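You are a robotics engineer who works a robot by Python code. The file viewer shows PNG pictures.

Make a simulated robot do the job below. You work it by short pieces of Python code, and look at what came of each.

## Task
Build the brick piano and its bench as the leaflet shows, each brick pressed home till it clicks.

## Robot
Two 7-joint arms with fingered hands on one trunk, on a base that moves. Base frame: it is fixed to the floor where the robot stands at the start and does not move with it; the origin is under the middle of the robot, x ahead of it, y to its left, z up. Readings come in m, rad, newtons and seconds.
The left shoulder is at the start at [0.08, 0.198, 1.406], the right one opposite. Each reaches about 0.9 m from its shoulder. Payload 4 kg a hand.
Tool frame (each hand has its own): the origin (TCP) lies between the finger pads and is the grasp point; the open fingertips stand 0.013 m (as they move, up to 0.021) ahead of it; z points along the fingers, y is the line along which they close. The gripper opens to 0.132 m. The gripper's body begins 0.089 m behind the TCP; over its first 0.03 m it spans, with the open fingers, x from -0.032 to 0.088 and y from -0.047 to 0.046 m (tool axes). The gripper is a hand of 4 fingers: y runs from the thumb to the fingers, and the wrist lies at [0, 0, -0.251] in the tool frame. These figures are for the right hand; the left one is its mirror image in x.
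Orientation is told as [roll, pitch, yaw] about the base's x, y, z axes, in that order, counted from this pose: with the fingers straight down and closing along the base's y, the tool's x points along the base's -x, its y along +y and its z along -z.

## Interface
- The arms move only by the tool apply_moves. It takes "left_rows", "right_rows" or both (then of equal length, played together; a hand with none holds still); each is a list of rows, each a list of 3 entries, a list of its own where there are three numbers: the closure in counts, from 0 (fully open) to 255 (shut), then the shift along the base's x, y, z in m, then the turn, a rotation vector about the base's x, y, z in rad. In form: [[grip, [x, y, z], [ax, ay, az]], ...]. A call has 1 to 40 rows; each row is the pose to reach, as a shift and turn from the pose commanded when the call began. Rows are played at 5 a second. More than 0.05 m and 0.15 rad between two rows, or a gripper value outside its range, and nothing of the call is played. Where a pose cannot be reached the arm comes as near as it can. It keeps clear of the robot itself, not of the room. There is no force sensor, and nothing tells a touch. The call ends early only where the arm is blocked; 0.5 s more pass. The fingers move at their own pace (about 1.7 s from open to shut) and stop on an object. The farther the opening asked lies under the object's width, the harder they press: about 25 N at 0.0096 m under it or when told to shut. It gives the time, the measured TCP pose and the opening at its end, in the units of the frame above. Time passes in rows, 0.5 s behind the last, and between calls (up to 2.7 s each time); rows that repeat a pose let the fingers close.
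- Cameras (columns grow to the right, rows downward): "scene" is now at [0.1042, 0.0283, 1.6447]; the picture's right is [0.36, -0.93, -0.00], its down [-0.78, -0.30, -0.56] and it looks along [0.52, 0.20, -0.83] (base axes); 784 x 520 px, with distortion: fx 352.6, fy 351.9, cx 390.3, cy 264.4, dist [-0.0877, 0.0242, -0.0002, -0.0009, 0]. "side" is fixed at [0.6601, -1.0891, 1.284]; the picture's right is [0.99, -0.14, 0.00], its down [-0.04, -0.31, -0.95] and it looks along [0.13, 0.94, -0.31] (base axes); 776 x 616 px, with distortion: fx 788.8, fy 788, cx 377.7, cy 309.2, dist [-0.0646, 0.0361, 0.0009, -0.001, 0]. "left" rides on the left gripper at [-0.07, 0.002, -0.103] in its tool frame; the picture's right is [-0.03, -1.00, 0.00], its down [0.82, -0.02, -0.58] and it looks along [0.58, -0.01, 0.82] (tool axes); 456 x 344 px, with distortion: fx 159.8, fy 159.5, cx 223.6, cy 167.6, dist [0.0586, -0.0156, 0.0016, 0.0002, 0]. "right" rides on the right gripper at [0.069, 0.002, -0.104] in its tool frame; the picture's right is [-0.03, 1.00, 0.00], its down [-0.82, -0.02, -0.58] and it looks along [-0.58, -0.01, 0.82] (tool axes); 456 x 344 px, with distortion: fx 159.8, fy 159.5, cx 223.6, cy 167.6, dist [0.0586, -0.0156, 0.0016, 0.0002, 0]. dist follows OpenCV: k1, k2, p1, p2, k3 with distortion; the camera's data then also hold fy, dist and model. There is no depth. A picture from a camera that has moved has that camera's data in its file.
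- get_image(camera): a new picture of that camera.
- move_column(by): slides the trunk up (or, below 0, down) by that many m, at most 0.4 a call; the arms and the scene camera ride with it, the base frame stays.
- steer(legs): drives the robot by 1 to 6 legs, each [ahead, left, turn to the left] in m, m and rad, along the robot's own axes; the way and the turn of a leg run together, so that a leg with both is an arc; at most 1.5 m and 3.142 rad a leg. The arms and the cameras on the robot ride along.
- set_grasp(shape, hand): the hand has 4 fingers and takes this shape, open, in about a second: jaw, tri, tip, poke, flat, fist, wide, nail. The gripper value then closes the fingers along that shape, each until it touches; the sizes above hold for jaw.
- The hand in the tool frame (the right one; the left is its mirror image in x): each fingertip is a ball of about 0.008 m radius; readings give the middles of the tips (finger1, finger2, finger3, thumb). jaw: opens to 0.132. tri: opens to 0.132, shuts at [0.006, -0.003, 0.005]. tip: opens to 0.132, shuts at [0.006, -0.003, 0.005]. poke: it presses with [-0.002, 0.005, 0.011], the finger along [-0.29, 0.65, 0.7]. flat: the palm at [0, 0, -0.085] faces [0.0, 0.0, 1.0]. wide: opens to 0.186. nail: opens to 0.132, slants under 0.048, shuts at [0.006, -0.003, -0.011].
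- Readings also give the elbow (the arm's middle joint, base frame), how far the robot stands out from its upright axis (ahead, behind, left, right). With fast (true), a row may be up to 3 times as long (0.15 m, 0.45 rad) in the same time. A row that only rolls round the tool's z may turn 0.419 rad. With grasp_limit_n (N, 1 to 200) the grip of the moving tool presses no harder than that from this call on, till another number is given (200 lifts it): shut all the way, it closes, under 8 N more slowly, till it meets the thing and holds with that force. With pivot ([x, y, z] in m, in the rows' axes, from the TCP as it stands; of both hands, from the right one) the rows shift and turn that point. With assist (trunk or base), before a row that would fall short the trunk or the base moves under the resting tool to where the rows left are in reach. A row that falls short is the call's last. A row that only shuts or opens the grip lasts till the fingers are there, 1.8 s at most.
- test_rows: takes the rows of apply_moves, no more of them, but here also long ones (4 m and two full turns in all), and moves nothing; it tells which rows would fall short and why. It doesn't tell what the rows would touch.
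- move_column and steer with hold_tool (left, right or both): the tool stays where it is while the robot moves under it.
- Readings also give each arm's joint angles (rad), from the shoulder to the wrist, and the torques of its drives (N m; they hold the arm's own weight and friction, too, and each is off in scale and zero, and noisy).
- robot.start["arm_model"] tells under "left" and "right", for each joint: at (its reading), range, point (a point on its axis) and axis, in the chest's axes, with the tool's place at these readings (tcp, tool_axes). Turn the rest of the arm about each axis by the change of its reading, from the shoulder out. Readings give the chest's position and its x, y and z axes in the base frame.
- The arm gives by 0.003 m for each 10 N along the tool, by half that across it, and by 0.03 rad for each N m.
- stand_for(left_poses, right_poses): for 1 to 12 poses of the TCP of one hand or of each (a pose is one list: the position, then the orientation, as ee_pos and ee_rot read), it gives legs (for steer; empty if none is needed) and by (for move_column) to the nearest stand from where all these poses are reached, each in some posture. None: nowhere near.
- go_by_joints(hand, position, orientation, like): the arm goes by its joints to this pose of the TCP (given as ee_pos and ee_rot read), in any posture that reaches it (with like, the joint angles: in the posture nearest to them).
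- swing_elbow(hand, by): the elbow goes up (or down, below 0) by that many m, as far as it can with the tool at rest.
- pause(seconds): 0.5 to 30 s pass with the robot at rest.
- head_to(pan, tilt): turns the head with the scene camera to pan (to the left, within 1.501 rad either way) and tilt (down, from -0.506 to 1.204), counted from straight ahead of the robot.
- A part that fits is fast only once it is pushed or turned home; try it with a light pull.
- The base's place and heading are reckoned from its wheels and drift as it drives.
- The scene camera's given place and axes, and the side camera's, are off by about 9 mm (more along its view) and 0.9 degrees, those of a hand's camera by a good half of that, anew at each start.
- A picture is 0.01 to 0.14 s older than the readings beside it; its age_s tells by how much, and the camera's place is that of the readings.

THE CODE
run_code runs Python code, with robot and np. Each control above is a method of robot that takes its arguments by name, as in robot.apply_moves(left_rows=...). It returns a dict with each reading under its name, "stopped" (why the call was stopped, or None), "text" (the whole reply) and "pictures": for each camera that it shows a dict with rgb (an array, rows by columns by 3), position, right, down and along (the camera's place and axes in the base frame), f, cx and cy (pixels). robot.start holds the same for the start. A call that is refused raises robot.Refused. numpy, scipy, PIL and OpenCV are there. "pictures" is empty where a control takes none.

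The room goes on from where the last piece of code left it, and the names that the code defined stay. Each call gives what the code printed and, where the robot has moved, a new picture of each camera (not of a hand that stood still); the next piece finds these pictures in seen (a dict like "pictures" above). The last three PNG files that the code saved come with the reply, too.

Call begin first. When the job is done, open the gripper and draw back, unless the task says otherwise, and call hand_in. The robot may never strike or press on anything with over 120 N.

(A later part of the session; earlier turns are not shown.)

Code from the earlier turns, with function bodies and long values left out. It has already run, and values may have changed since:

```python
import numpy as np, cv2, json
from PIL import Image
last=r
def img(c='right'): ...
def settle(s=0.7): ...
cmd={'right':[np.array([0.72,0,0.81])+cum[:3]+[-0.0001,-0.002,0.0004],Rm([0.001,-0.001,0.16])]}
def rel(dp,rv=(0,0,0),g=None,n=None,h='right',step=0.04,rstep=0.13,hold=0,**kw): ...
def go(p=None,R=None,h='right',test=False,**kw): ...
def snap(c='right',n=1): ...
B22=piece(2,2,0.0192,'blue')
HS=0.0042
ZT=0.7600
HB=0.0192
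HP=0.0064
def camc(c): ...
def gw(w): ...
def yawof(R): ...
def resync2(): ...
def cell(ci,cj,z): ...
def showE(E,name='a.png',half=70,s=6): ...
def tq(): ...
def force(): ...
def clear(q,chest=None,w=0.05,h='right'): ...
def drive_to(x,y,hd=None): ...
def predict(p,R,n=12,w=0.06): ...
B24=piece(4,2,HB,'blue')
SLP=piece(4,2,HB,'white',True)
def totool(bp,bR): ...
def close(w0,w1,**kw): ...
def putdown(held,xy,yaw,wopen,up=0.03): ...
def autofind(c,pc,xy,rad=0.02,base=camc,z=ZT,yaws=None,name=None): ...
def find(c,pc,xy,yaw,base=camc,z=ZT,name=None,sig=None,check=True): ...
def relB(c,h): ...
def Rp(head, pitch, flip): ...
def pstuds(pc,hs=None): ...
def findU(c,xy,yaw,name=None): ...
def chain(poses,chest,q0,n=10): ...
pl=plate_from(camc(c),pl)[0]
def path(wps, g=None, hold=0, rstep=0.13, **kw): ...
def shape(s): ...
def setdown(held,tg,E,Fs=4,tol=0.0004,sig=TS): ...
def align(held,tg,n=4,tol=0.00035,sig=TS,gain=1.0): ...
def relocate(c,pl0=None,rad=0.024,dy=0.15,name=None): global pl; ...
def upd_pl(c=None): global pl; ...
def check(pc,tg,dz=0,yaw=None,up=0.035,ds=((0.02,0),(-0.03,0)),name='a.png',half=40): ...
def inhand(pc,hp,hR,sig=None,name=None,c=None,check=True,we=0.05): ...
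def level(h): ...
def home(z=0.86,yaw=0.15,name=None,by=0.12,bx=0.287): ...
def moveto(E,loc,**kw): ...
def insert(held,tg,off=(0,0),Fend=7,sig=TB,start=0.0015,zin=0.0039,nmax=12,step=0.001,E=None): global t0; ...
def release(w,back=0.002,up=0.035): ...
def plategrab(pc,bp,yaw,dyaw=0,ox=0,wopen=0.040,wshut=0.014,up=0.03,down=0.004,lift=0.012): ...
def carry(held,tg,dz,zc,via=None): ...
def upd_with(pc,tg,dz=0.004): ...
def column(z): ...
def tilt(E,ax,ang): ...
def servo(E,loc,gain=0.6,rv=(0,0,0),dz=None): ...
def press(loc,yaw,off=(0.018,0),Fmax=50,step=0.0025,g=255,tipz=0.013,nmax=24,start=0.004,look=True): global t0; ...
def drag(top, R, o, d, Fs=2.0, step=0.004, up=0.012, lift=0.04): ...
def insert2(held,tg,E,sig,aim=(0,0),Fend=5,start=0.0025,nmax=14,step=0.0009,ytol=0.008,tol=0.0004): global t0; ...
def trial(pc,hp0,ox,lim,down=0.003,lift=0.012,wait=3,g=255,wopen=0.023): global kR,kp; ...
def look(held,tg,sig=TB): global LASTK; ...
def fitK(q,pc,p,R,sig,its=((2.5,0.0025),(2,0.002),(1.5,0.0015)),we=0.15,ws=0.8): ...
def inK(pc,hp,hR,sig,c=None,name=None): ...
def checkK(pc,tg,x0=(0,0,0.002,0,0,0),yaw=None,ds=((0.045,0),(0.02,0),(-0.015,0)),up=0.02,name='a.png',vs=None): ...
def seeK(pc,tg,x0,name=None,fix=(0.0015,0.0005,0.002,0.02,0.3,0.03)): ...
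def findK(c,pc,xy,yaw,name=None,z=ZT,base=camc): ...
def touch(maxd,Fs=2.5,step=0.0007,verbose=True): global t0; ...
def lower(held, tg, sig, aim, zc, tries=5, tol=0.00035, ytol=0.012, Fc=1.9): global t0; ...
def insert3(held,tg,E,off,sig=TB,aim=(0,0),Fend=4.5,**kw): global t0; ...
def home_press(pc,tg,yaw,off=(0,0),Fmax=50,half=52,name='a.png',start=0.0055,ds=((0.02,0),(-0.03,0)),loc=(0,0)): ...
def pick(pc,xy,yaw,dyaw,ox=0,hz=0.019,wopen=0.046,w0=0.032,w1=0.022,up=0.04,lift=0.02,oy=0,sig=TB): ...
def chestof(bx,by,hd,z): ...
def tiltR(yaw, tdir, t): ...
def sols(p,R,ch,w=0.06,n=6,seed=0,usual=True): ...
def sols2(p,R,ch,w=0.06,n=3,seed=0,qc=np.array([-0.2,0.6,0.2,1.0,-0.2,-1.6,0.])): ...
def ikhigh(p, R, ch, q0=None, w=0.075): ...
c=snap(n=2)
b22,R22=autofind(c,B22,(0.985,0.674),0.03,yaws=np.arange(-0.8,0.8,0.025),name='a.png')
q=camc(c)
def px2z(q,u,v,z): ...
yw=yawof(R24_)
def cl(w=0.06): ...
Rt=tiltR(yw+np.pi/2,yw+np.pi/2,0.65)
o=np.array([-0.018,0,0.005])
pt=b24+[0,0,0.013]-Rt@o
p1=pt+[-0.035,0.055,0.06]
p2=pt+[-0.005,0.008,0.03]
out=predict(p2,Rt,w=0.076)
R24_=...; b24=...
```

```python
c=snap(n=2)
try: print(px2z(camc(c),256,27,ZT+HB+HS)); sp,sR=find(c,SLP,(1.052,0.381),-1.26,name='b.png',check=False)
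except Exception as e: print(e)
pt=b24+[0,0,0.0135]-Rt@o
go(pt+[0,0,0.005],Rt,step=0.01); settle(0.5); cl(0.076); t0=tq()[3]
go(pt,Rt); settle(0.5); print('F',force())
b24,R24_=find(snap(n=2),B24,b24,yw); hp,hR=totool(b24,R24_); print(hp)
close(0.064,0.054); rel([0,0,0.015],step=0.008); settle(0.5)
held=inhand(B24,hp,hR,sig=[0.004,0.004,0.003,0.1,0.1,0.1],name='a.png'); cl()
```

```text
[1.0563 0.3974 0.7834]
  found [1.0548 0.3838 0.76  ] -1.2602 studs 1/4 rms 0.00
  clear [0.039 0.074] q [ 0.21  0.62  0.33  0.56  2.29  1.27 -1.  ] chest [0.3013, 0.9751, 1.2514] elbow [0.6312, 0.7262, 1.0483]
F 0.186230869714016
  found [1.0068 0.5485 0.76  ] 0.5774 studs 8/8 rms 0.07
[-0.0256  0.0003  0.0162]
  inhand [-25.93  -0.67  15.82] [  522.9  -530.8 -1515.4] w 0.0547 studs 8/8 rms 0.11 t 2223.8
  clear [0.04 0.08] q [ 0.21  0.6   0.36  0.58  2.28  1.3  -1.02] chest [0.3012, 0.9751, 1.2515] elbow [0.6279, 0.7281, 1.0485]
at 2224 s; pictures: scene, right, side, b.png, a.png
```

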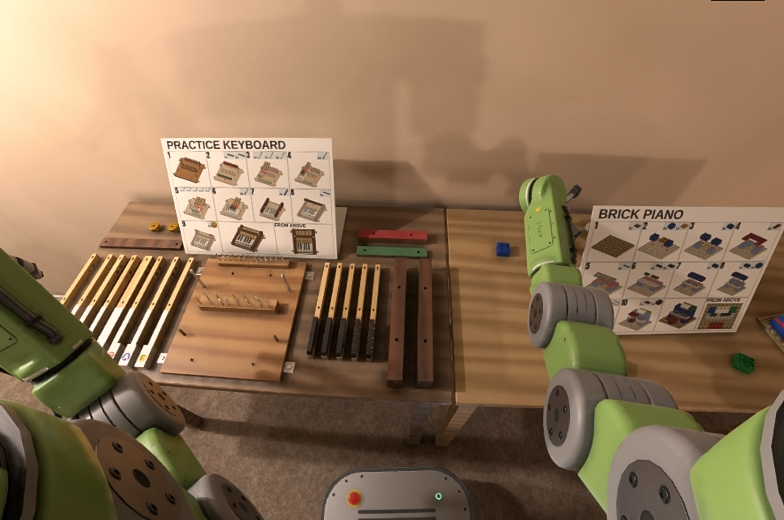

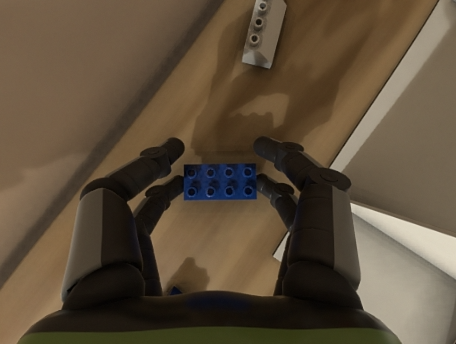

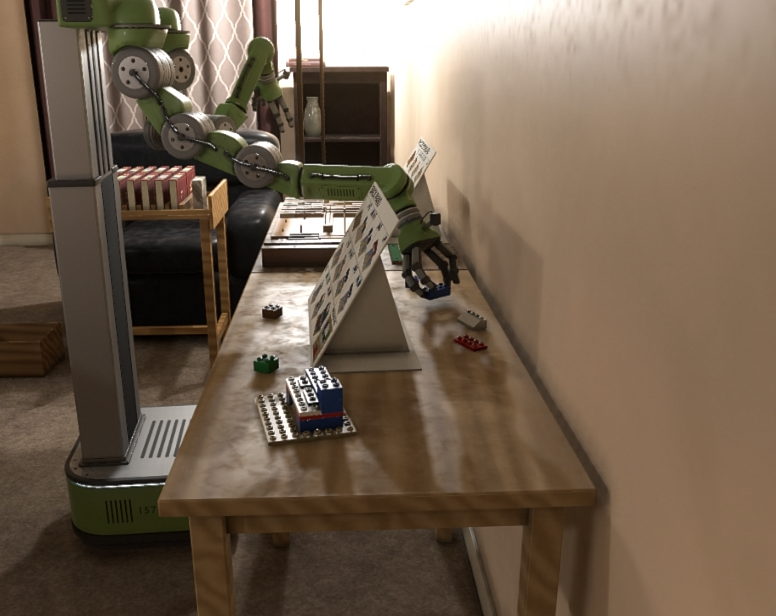

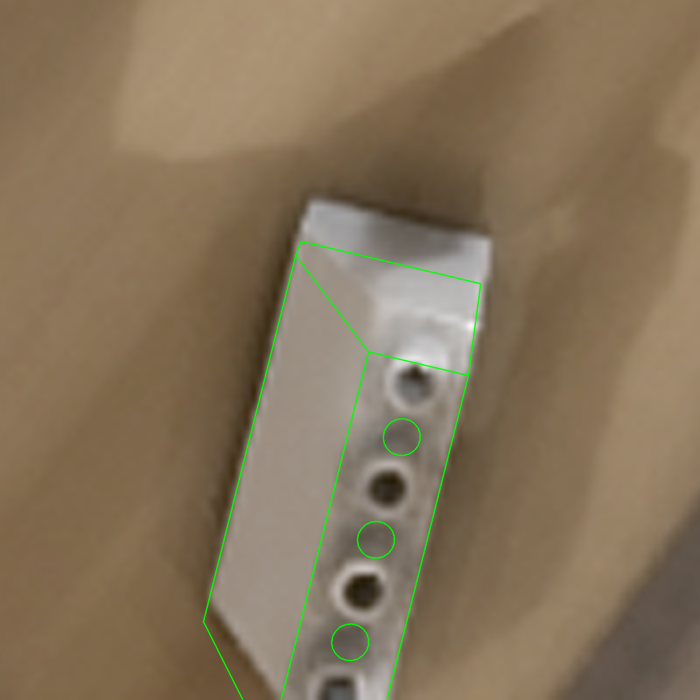

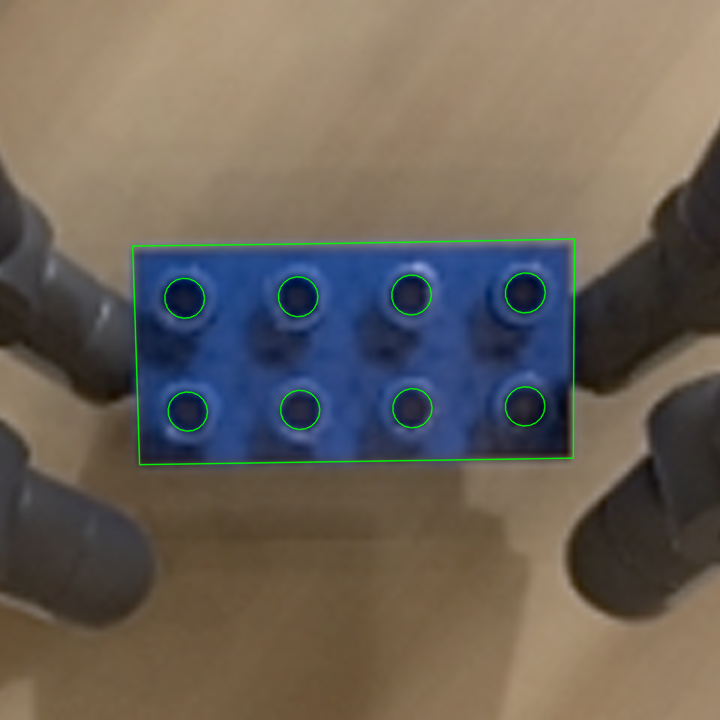

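```python
p0=cmd['right'][0].copy(); Rt=cmd['right'][1]; off=Rt@held[1]
pa=p0+[-0.04,0.07,0.022]; pb=np.array([0.86,0.70,0.797])-off
predict(pa,Rt,w=0.06); go(pa,step=0.015); out=predict(pb,Rt,w=0.06); assert out[:,1].min()>0.02
go(pb,step=0.02); settle(0.5); held=inhand(*held,sig=[0.004,0.004,0.003,0.1,0.1,0.1]); cl()
print(np.round(cmd['right'][1]@held[2],3), cmd['right'][0]+cmd['right'][1]@held[1])
go(np.array([0.86,0.70,ZT+0.003])-cmd['right'][1]@held[1],step=0.01); settle(0.5); touch(0.006,2.0)
rel([0,0,0],g=gw(0.076),hold=2); rel([0,0,0.05],step=0.015); settle(0.5)
b24,R24_=autofind(snap(n=2),B24,(0.86,0.70),0.015,yaws=np.arange(0.3,0.9,0.025),name='a.png')
```

```text
predict: ik err 0.0 leaflet 0.047 (end 0.07 ) wall 0.082 q [ 0.08  0.29  0.62  0.81  2.16  1.57 -1.1 ]
  predict: ik err 0.0 leaflet 0.064 (end 0.073 ) wall 0.134 q [-0.1  -0.19  0.87  1.17  2.    1.83 -1.13]
  inhand [-26.49  -0.67  15.8 ] [  539.1  -539.2 -1511.2] w 0.0542 studs 8/8 rms 0.09 t 2228.2
  clear [0.072 0.24 ] q [-0.09 -0.2   0.87  1.18  2.    1.83 -1.13] chest [0.3007, 0.9754, 1.2519] elbow [0.4769, 0.7886, 0.9797]
[[ 0.84  -0.543  0.019]
 [ 0.543  0.839 -0.033]
 [ 0.003  0.038  0.999]] [0.8597 0.7004 0.7967]
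  touch [0.1, -0.0, -0.0, -0.6, -0.2, 0.9, 3.8] z 0.7867
  auto score 0.45
  found [0.8597 0.6985 0.76  ] 0.5781 studs 8/8 rms 0.08
at 2241 s; pictures: scene, right, side, a.png
```

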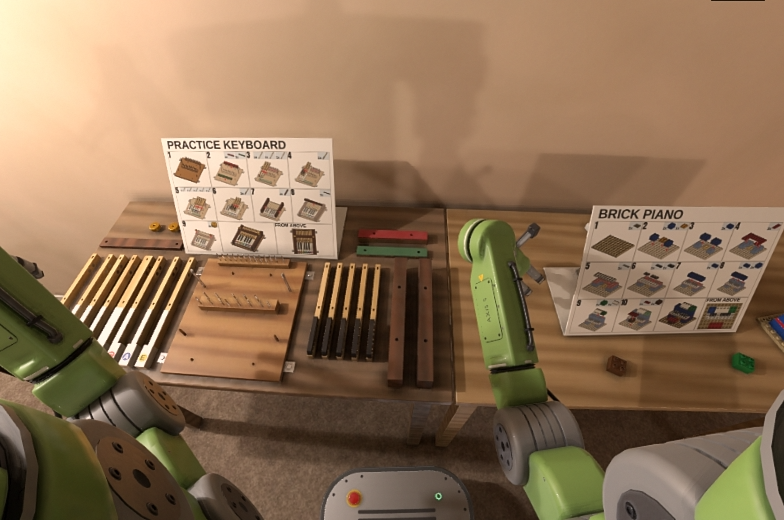

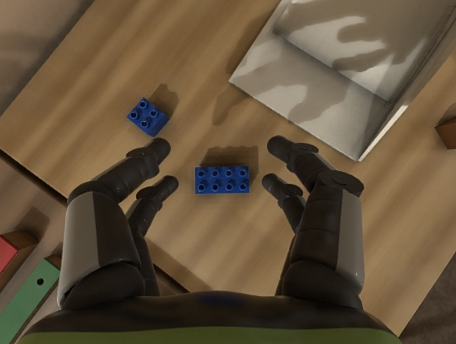

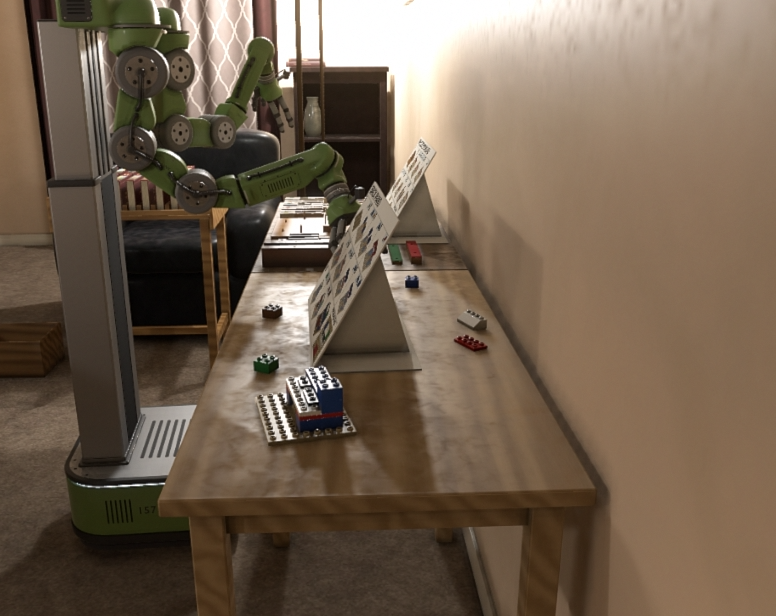

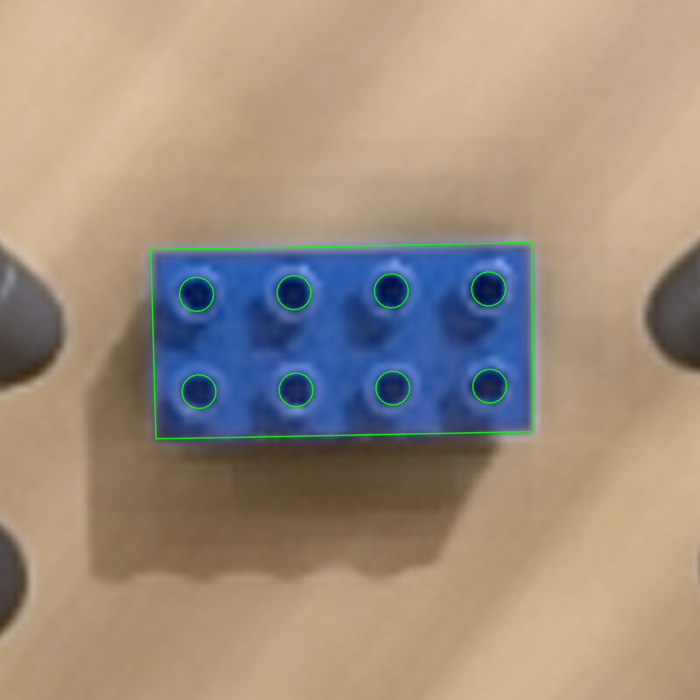

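```python
b22,R22=find(snap(n=2),B22,b22,yawof(R22))
predict([0.88,0.71,0.87],[0,0,0.66]); go([0.88,0.71,0.87],[0,0,0.66],step=0.02); column(1.21); cl()
print(cmd['right'][0]); predict([b22[0],b22[1],0.779],[0,0,0.66],w=0.035); print(go([b22[0],b22[1],0.779],[0,0,0.66],test=True))
```

```text
found [0.9777 0.6818 0.76  ] -0.1331 studs 4/4 rms 0.09
  predict: ik err 0.0 leaflet 0.051 (end 0.056 ) wall 0.213 q [ 0.14  0.28  0.75  0.94  2.08  2.59 -0.28]
chest [0.3026, 0.9752, 1.2129]
  clear [0.051 0.216] q [ 0.14  0.27  0.75  0.95  2.09  2.58 -0.28] chest [0.3026, 0.9752, 1.2129] elbow [0.5855, 0.7507, 0.9947]
[0.8801 0.7092 0.8277]
  predict: ik err 0.0 leaflet 0.047 (end 0.061 ) wall 0.118 q [0.16 0.93 0.11 0.56 2.51 1.95 0.12]
every row is in reach
right fingertips at the last pose, as now bent (base frame): [[0.935, 0.708, 0.775], [0.964, 0.73, 0.774], [1.02, 0.657, 0.773], [0.99, 0.634, 0.774]]
at 2246 s; pictures: scene, right, left, side
```

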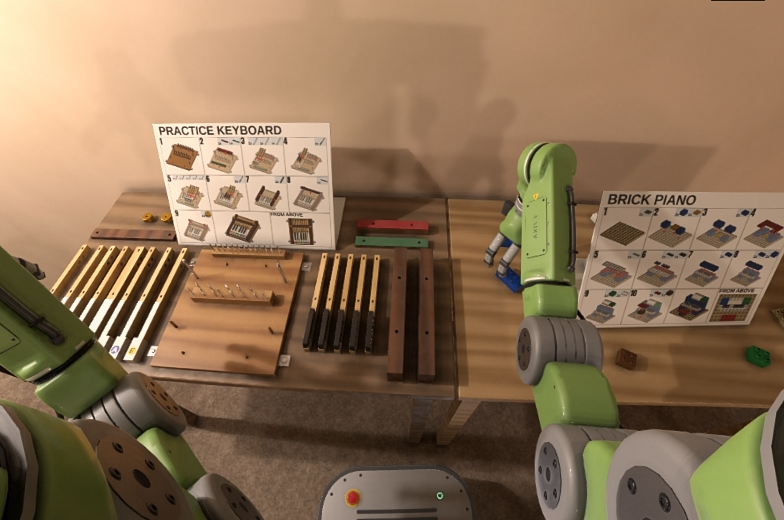

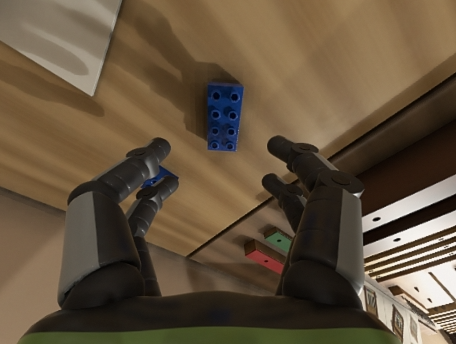

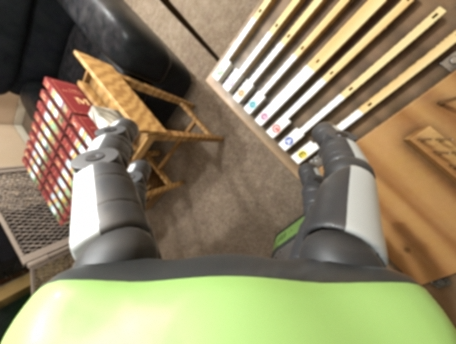

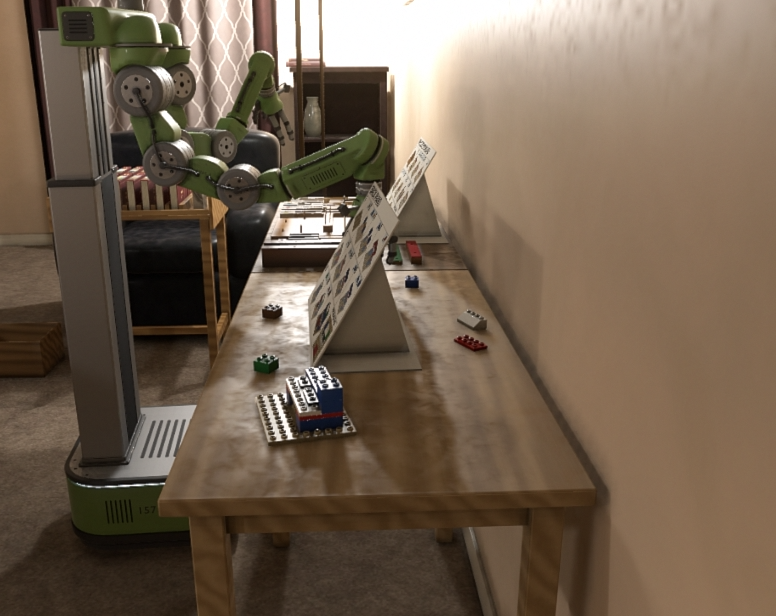

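```python
held=pick(B22,b22[:2],yawof(R22),np.pi/4,wopen=0.035,w0=0.016,w1=0.007,lift=0.04); cl()
go([0.85,0.71,0.825],step=0.02); column(1.33); cl()
predict([0.69,0.69,0.85],[0,0,0.2],w=0.02)
```

```text
resync [-0.1  0.5  0.5] [ 3.2  2.4 -5.3]
  found [0.9769 0.6821 0.76  ] -0.1316 studs 4/4 rms 0.07
  found [0.9779 0.6821 0.76  ] -0.1317 studs 4/4 rms 0.10
  inhand [-0.07  0.83 19.17] [   0.     0.  -786.6] w 0.0355 studs 4/4 rms 0.03 t 2252.4
  inhand [-0.11  0.31 19.03] [   0.     0.  -788.7] w 0.0355 studs 4/4 rms 0.05 t 2253.3
  inhand [-0.38  0.57 17.41] [   5.3   -4.8 -802.4] w 0.0098 studs 4/4 rms 0.05 t 2258.6
  clear [0.066 0.117] q [0.16 0.88 0.22 0.64 2.41 2.14 0.02] chest [0.3019, 0.9758, 1.2126] elbow [0.6709, 0.7316, 1.0626]
chest [0.3024, 0.9755, 1.324]
  clear [0.055 0.246] q [ 0.15  0.1   0.93  0.96  2.05  2.64 -0.33] chest [0.3024, 0.9755, 1.324] elbow [0.559, 0.7524, 1.101]
  predict: ik err 0.0 leaflet 0.059 (end 0.087 ) wall 0.266 q [ 0.28 -0.43  0.79  1.58  2.15  2.51  0.1 ]
at 2263 s; pictures: scene, right, left, side, a.png
```

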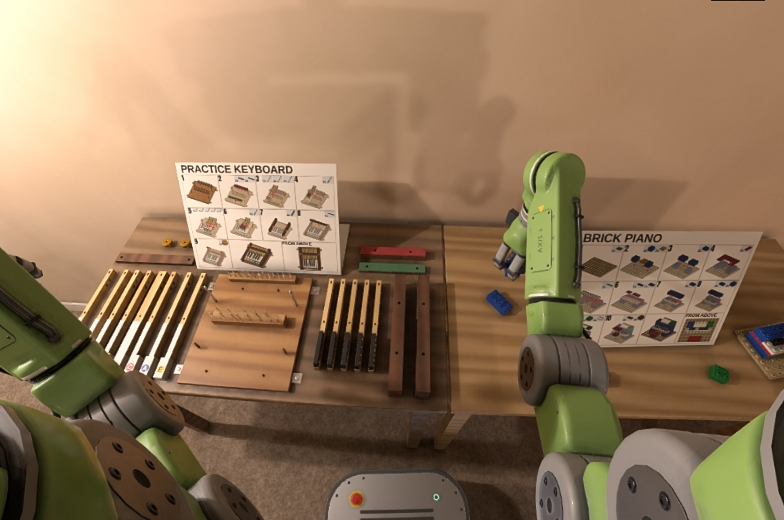

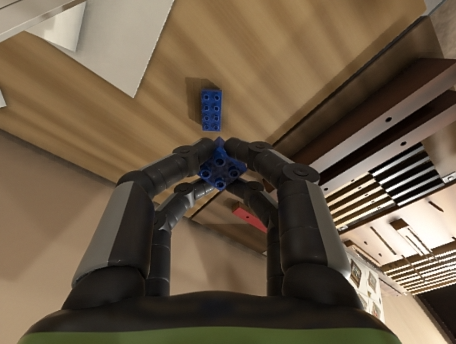

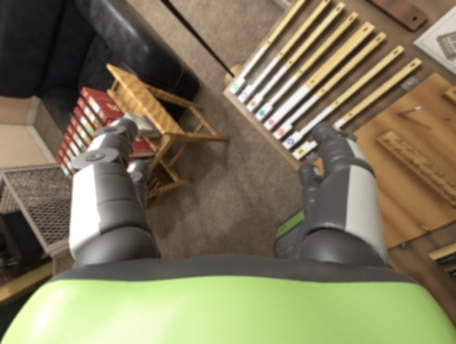

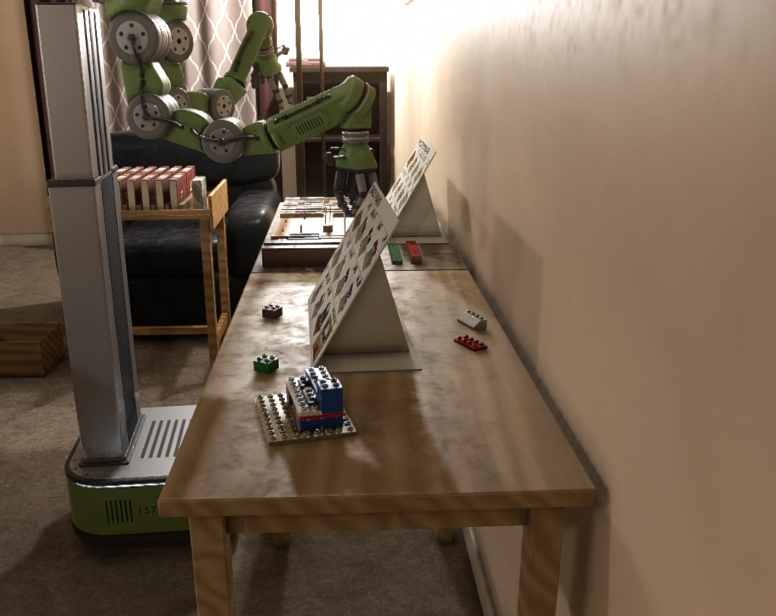

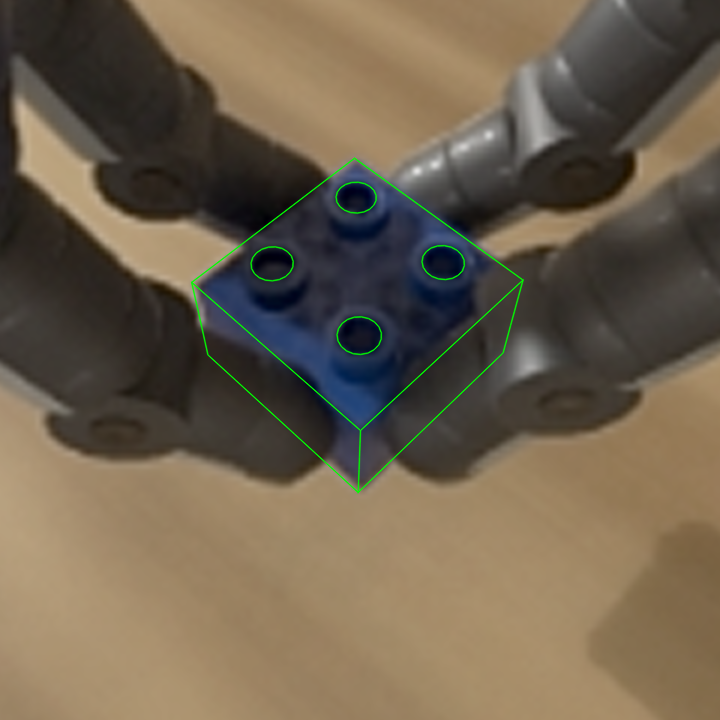

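```python
go([0.69,0.69,0.85],[0,0,0.2]); out=predict([0.645,0.34,0.82],[0,0,-0.685],w=0.02); print(go([0.645,0.34,0.779],[0,0,-0.685],test=True)[:100])
assert out[:,1].min()>0.025
go([0.645,0.34,0.82],[0,0,-0.685]); cl()
putdown(level(held),(0.645,0.34),-0.685-0.8,0.04)
go([0.69,0.70,0.85],[0,0,0.3]); predict([0.86,0.6985,0.82],[0,0,0.578],w=0.044)
held=pick(B24,(0.8597,0.6985),0.578,0,hz=0.02,wopen=0.044,w0=0.032,w1=0.023,lift=0.03); cl()
```

```text
predict: ik err 0.0 leaflet 0.058 (end 0.067 ) wall 0.412 q [1.03 0.4  0.34 0.95 2.43 2.09 0.52]
every row is in reach
right fingertips at the last pose, as now bent (base frame): [[0.638, 0.362, 0
  clear [0.057 0.423] q [1.03 0.39 0.34 0.97 2.42 2.1  0.51] chest [0.2997, 0.9757, 1.3236] elbow [0.4842, 0.6063, 1.0656]
  touch [-1.0, 1.2, 1.1, 2.8] z 0.7771
  predict: ik err 0.0 leaflet 0.045 (end 0.049 ) wall 0.238 q [0.17 0.27 0.43 1.03 2.4  2.15 0.08]
resync [1.  2.1 0.3] [0.  3.6 2. ]
  found [0.8592 0.698  0.76  ] 0.5765 studs 8/8 rms 0.06
  found [0.8603 0.6992 0.76  ] 0.586 studs 8/8 rms 0.18
  inhand [ 0.83 -0.6  19.04] [0.  0.  0.7] w 0.0431 studs 8/8 rms 0.07 t 2285.7
  inhand [-0.06  0.65 19.41] [ 0.   0.  -0.1] w 0.0431 studs 8/8 rms 0.08 t 2286.7
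  inhand [-0.24  0.02 18.49] [-2.7 -4.3 -2.7] w 0.0278 studs 8/8 rms 0.08 t 2291.4
  clear [0.048 0.239] q [0.17 0.26 0.41 1.05 2.41 2.12 0.09] chest [0.3014, 0.9757, 1.3255] elbow [0.5513, 0.75, 1.0519]
at 2291 s; pictures: scene, right, side, a.png
```

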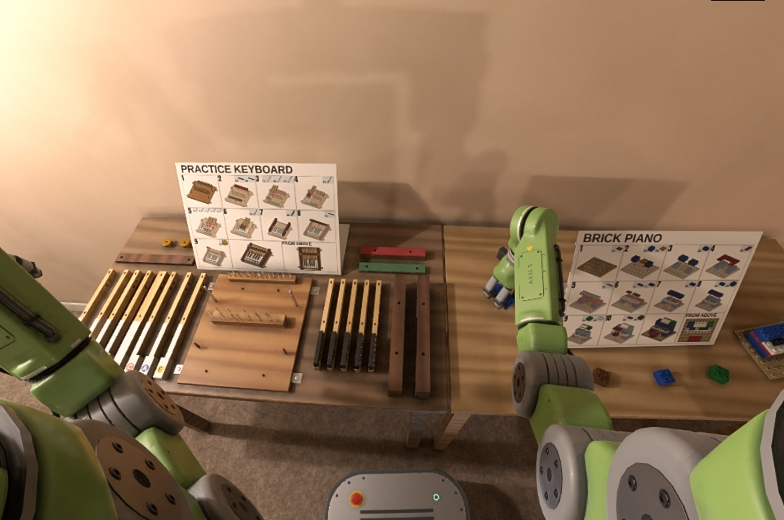

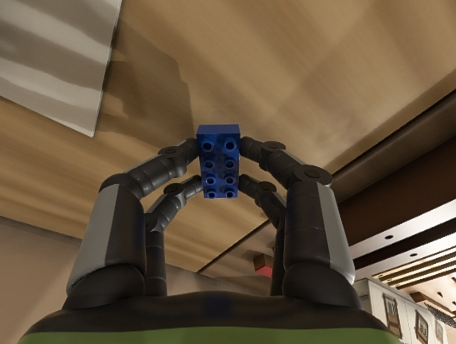

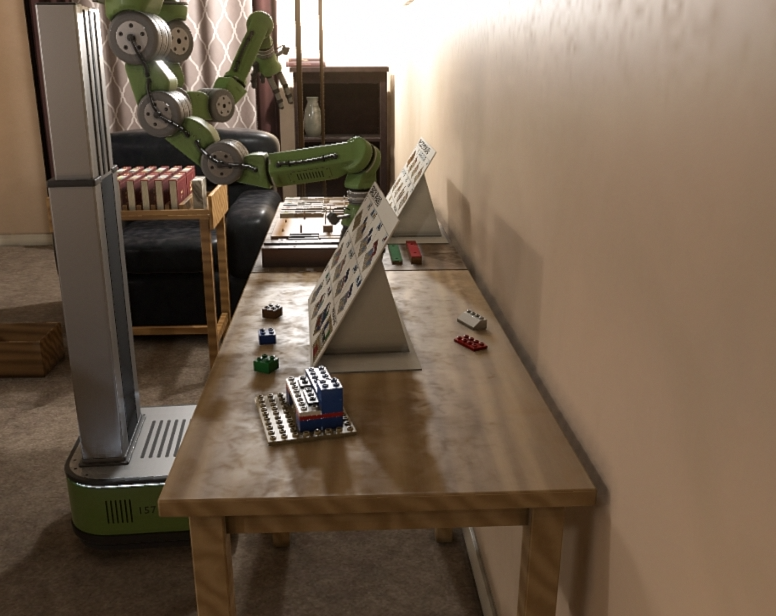

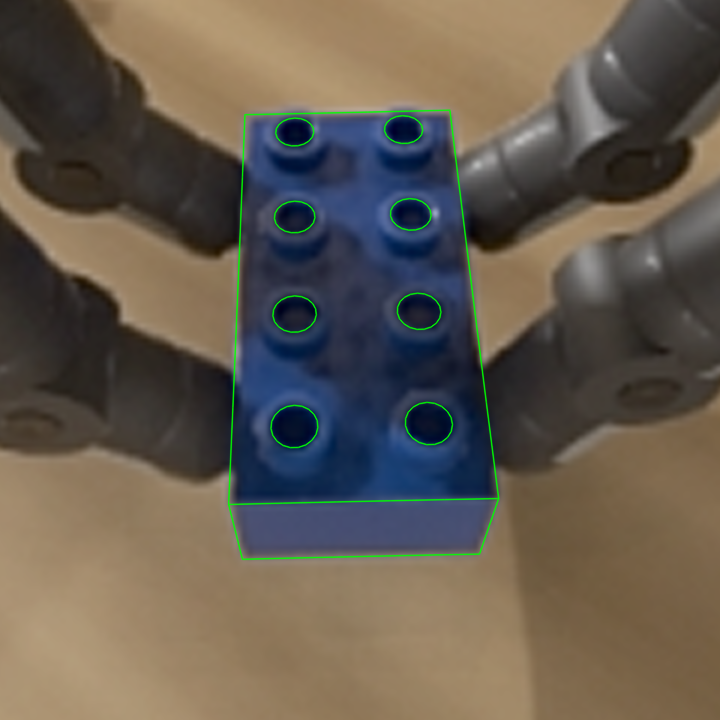

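```python
go([0.80,0.72,0.87],step=0.02); go([0.665,0.775,0.885],[0,0,0.15]); cl()
drive_to(0.29,0.125,0); drive_to(0.385,0.125,0)
go([0.75,pl[1],0.885],[0,0,0.15]); resync2(); held=inhand(*level(held)); relocate(snap(n=2),name='a.png'); print(pl)
```

```text
clear [0.164 0.447] q [ 0.02 -0.58  0.88  1.7   2.04  2.65  0.29] chest [0.2982, 0.9767, 1.3315] elbow [0.3718, 0.779, 1.0416]
base [0.2923, 0.1104, 0.008] R [0.6604, -0.0891, 0.8847] L [0.6465, 0.7227, 1.1691]
base [0.3866, 0.1231, -0.0] R [0.7488, -0.0798, 0.8842] L [0.7445, 0.7339, 1.1696]
resync [1.2 0.8 1. ] [-1.  -0.1 -1. ]
  inhand [-0.1  -0.1  18.49] [ 0.  -0.  -3.4] w 0.0278 studs 8/8 rms 0.13 t 2304.0
  relocate score 0.274 [ 0.701  -0.005   0.7708  0.1422]
  plate shift [-0.3  0.7  0.2] 1.6 53 0.11
[ 0.7006 -0.0042  0.7708  0.1438]
at 2304 s; pictures: scene, right, left, side, a.png
```

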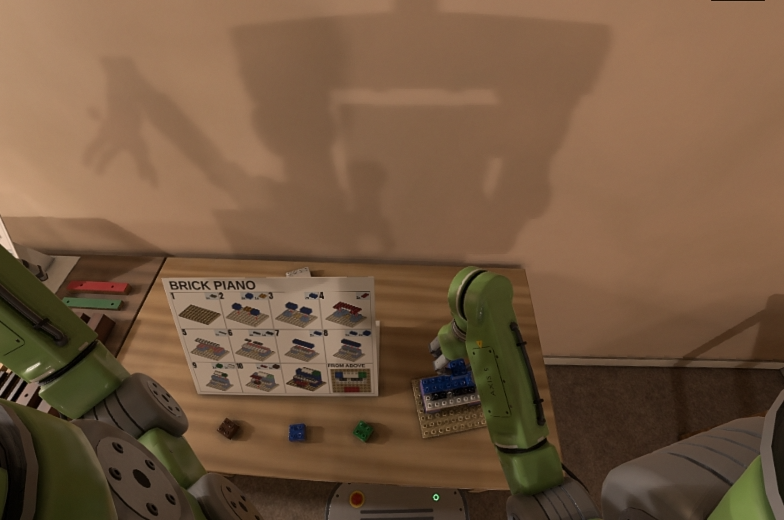

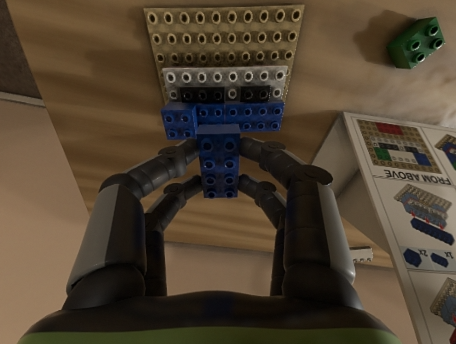

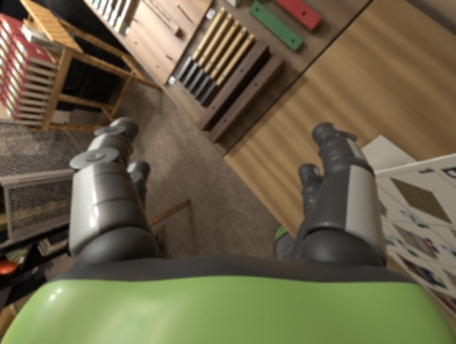

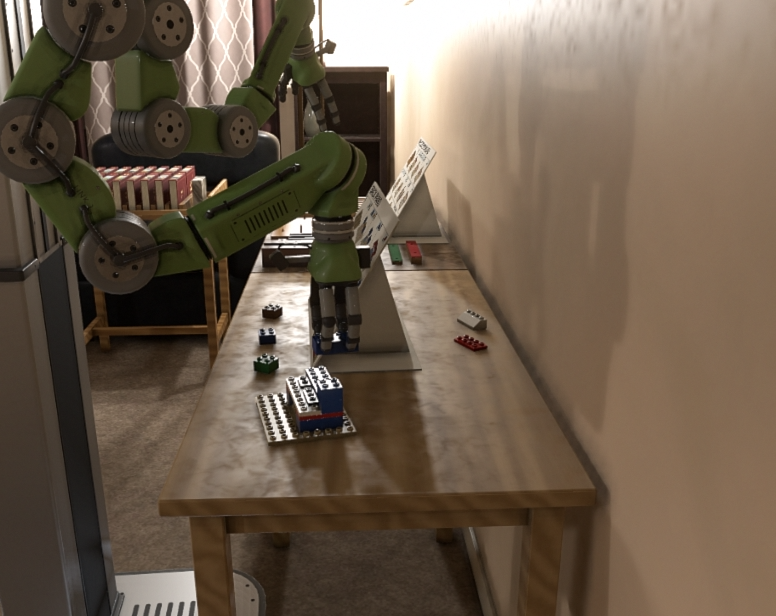

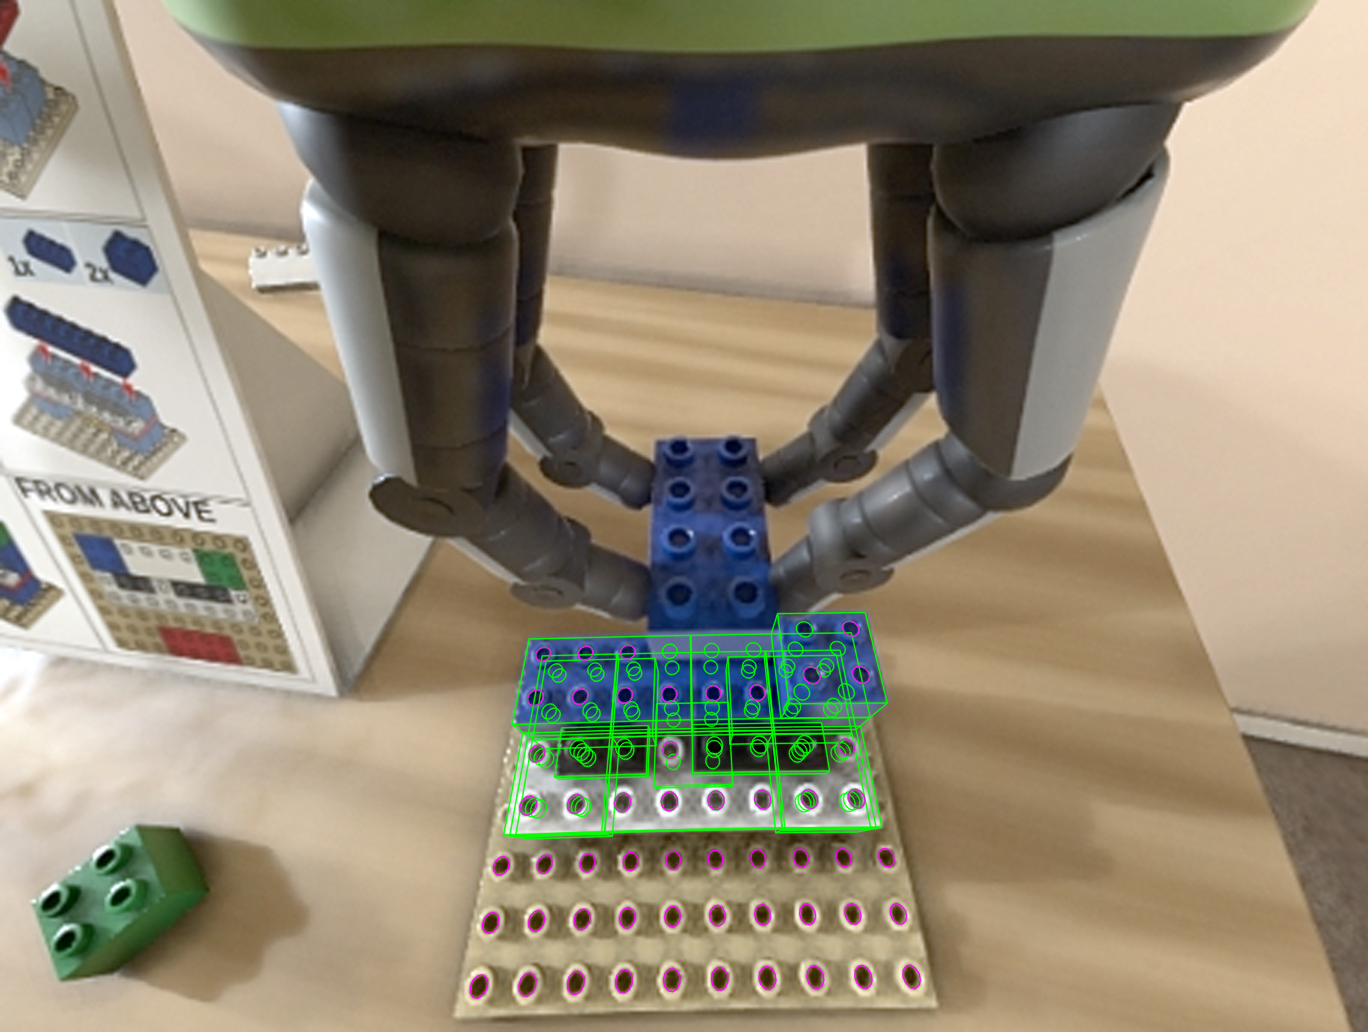

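```python
tg=(cell(4.5,5.5,2*HB+HP),np.pi/2)
carry(level(held),tg,0.028,0.885)
upd_with(B24,tg,0.028)
held,E=look(held,tg)
held,E=insert3(held,tg,E,(0.0,0.0022),Fend=4.5); showE(E,'a.png')
```

```text
plate shift [ 0.  -0.   0.8] -4.7 25 0.14
  e [-0.1   0.27 27.14] r [-2.  8.  3.] hp [-0.2 -0.1 18.5] studs 8/8 rms 0.09 | n 25 0.14 t-c [-0.  -0.  -0.8]
   F -0.4  e [-0.4   1.28  6.37] r [-3.  6.  3.] hp [ 0.  -0.1 18.4] studs 8/8 rms 0.08 | n 24 0.1 t-c [-0.3 -0.8 -0.8]
  e [0.35 0.03 5.84] r [-3.  6.  3.] hp [-0.  -0.1 18.5] studs 8/8 rms 0.08 | n 24 0.15 t-c [ 0.  -0.8 -0.9]
   F  0.2  e [0.43 0.68 5.4 ] r [-5.  7. -6.] hp [ 0.  -0.1 18.4] studs 8/8 rms 0.08 | n 24 0.11 t-c [ 0.2 -0.  -0.5]
   F  1.0  e [0.08 0.05 3.96] r [-2.  7. -1.] hp [-0.2 -0.1 18.6] studs 8/8 rms 0.06 | n 24 0.12 t-c [ 0.1 -0.5 -0.8]
   F  2.1  e [0.13 0.07 3.92] r [ 0.  4. -1.] hp [-0.3 -0.2 18.5] studs 8/8 rms 0.05 | n 24 0.12 t-c [ 0.2 -0.5 -0. ]
   F  4.2  e [0.12 0.06 3.74] r [-0.  6.  1.] hp [-0.3 -0.2 18.4] studs 8/8 rms 0.07 | n 24 0.12 t-c [ 0.2 -0.5  0.6]
   F  7.5  e [0.1  0.1  3.51] r [-1.  8.  0.] hp [-0.3 -0.1 18.3] studs 8/8 rms 0.09 | n 24 0.12 t-c [ 0.3 -0.4  1.1]
at 2318 s; pictures: scene, right, side, a.png
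```

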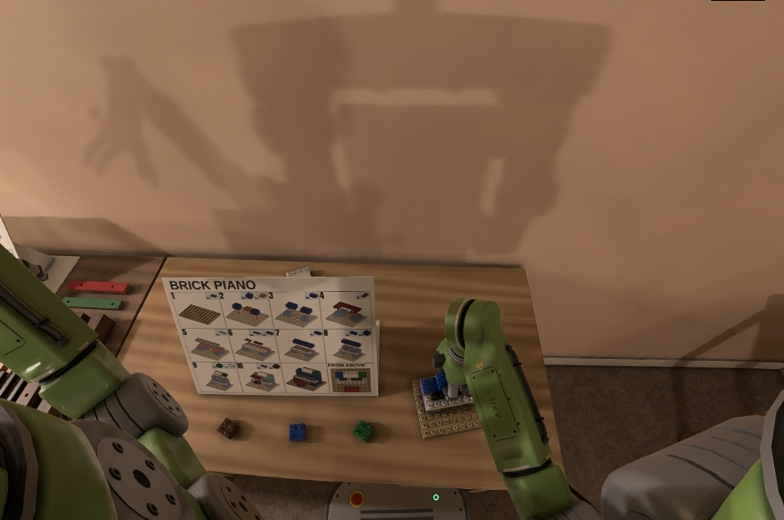

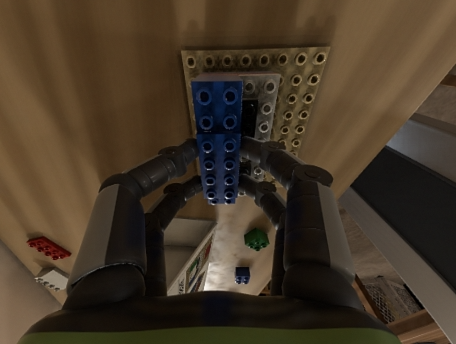

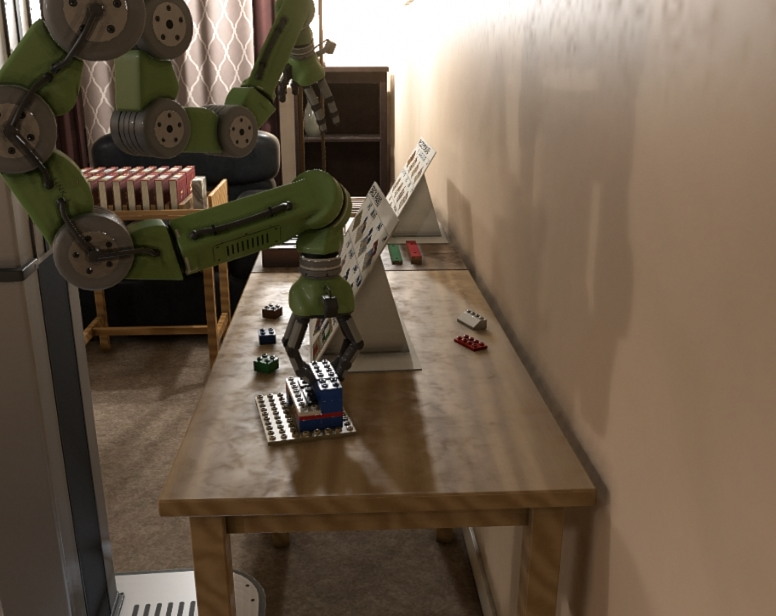

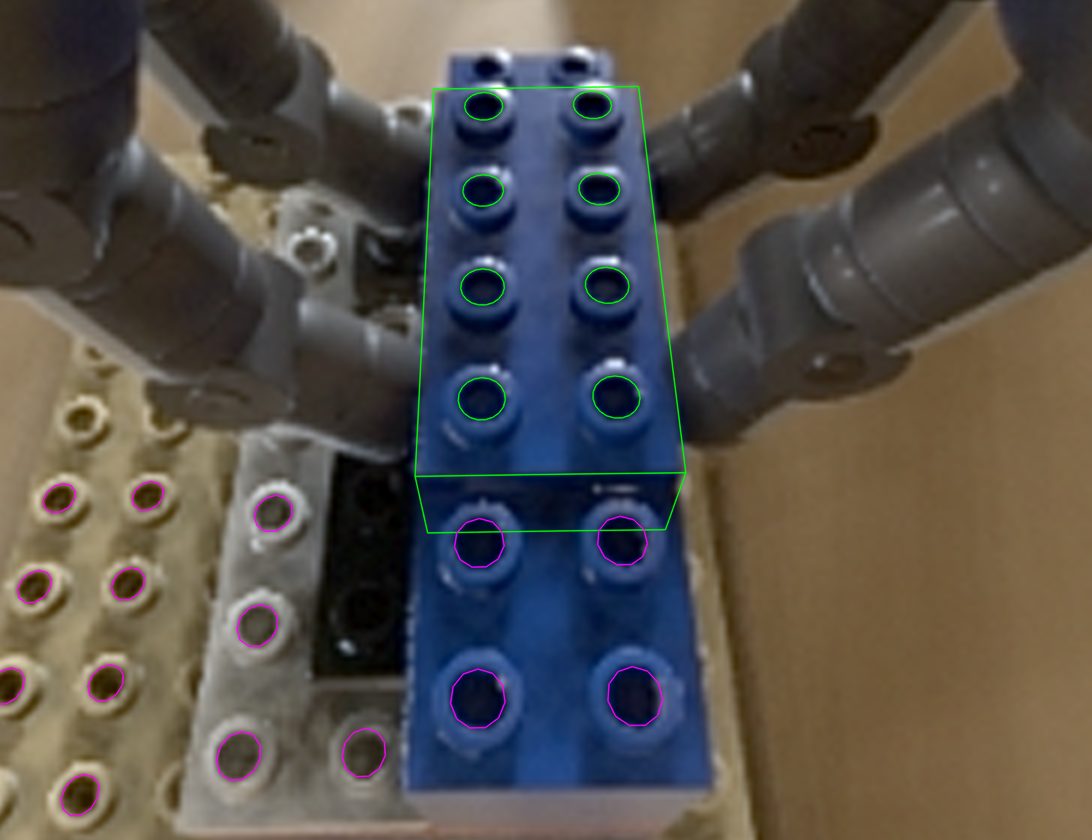

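```python
release(0.042,back=0.0018,up=0.04); upd_with(B24,tg,0.0035)
x=check(B24,tg,0.0035,half=52,name='b.png')
assert np.abs(x[:2]).max()<0.0008 and x[2]<0.0043 and np.abs(x[3:]).max()<0.03
x=home_press(B24,tg,np.pi/2,Fmax=50)
```

```text
plate shift [0.3 0.4 0.6] -3.1 32 0.12
INSPECT mm [-0.    0.16  3.35] top [0.22 0.13] mrad [1.7 9.4 1.3] [(109, 8), (74, 8)] 0.035 loc [(35, 0.12), (23, 0.15)]
 press offset [ 0.3 -0.4  9.1] 27 0.13
 (2N 3.6|0.3,0.4) (9N 2.9|0.5,0.3) (14N 2.8|0.8,0.4) (19N 2.4|0.9,0.5) (21N 0.2|1.3,0.6) (26N 0.0|1.8,0.8) (30N -0.7|1.3,0.8) (37N -0.9|1.7,1.0) (43N -1.0|1.8,1.0) (51N -1.0|2.0,1.0)
  plate shift [0.2 1.1 2.4] -0.3 40 0.11
INSPECT mm [-0.02  0.    0.15] top [ 0.05 -0.05] mrad [ 2.2  3.2 -1.8] [(103, 8), (84, 8)] 0.023 loc [(31, 0.11), (23, 0.12)]
at 2349 s; pictures: scene, right, side, b.png, a.png
```

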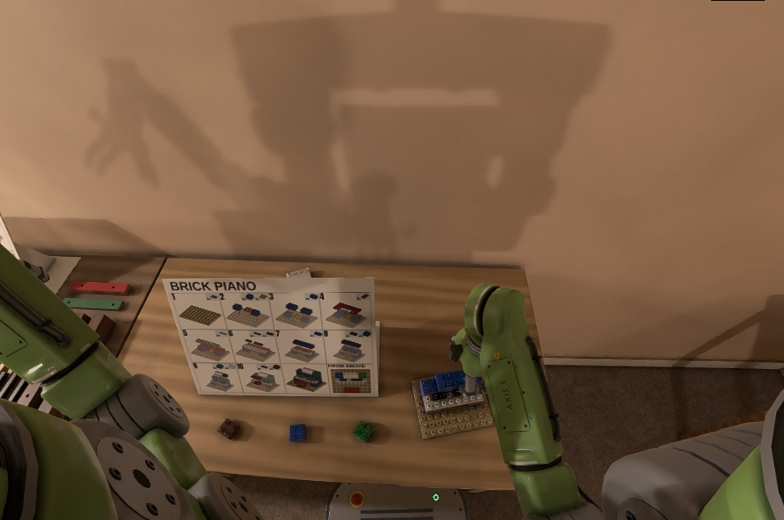

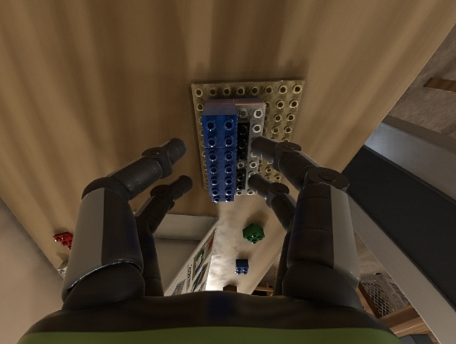

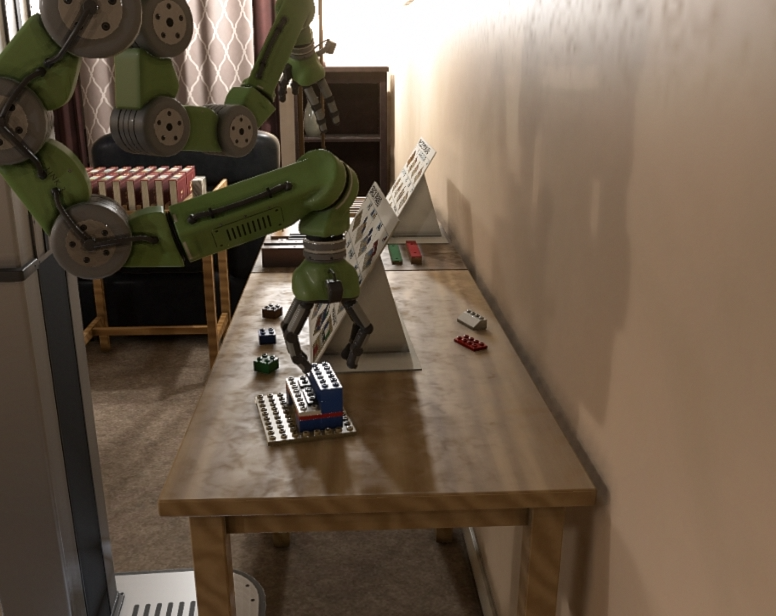

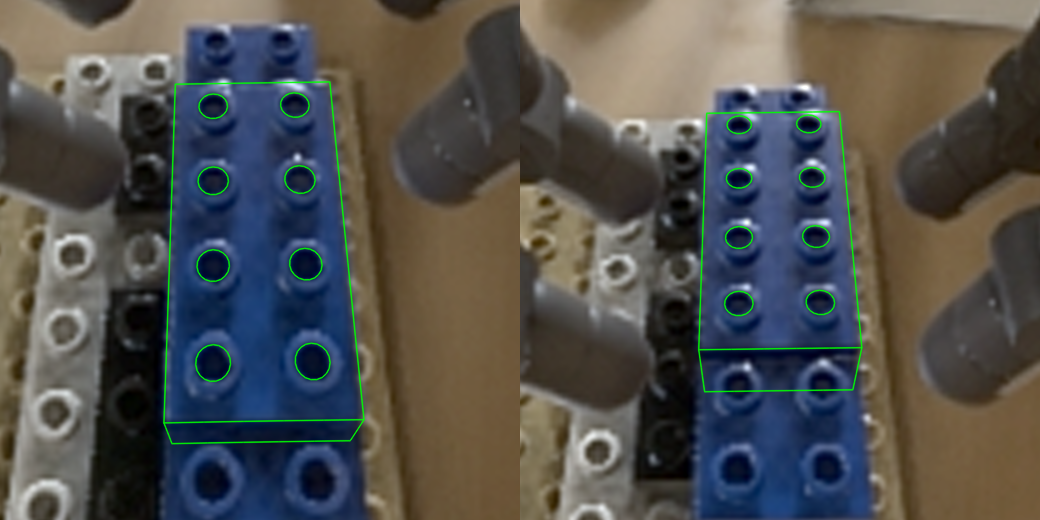

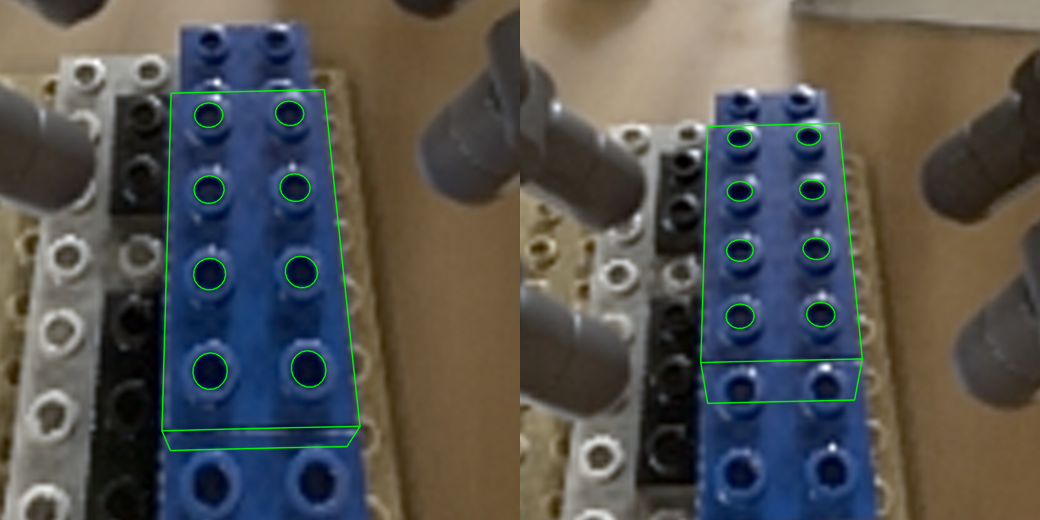

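```python
go([0.70,0.03,0.875]); 
predict([0.645,0.358,0.83],[0,0,1.67],w=0.05); print(go([0.645,0.358,0.779],[0,0,1.67],test=True)[:300])
```

```text
predict: ik err 0.0 leaflet 0.042 (end 0.061 ) wall 0.334 q [-1.18  0.15  0.53  1.05  2.39  2.16  0.32]
every row is in reach
right fingertips at the last pose, as now bent (base frame): [[0.614, 0.336, 0.773], [0.61, 0.372, 0.773], [0.676, 0.379, 0.773], [0.679, 0.343, 0.773]]
at 2349 s; pictures: scene, right, side
```

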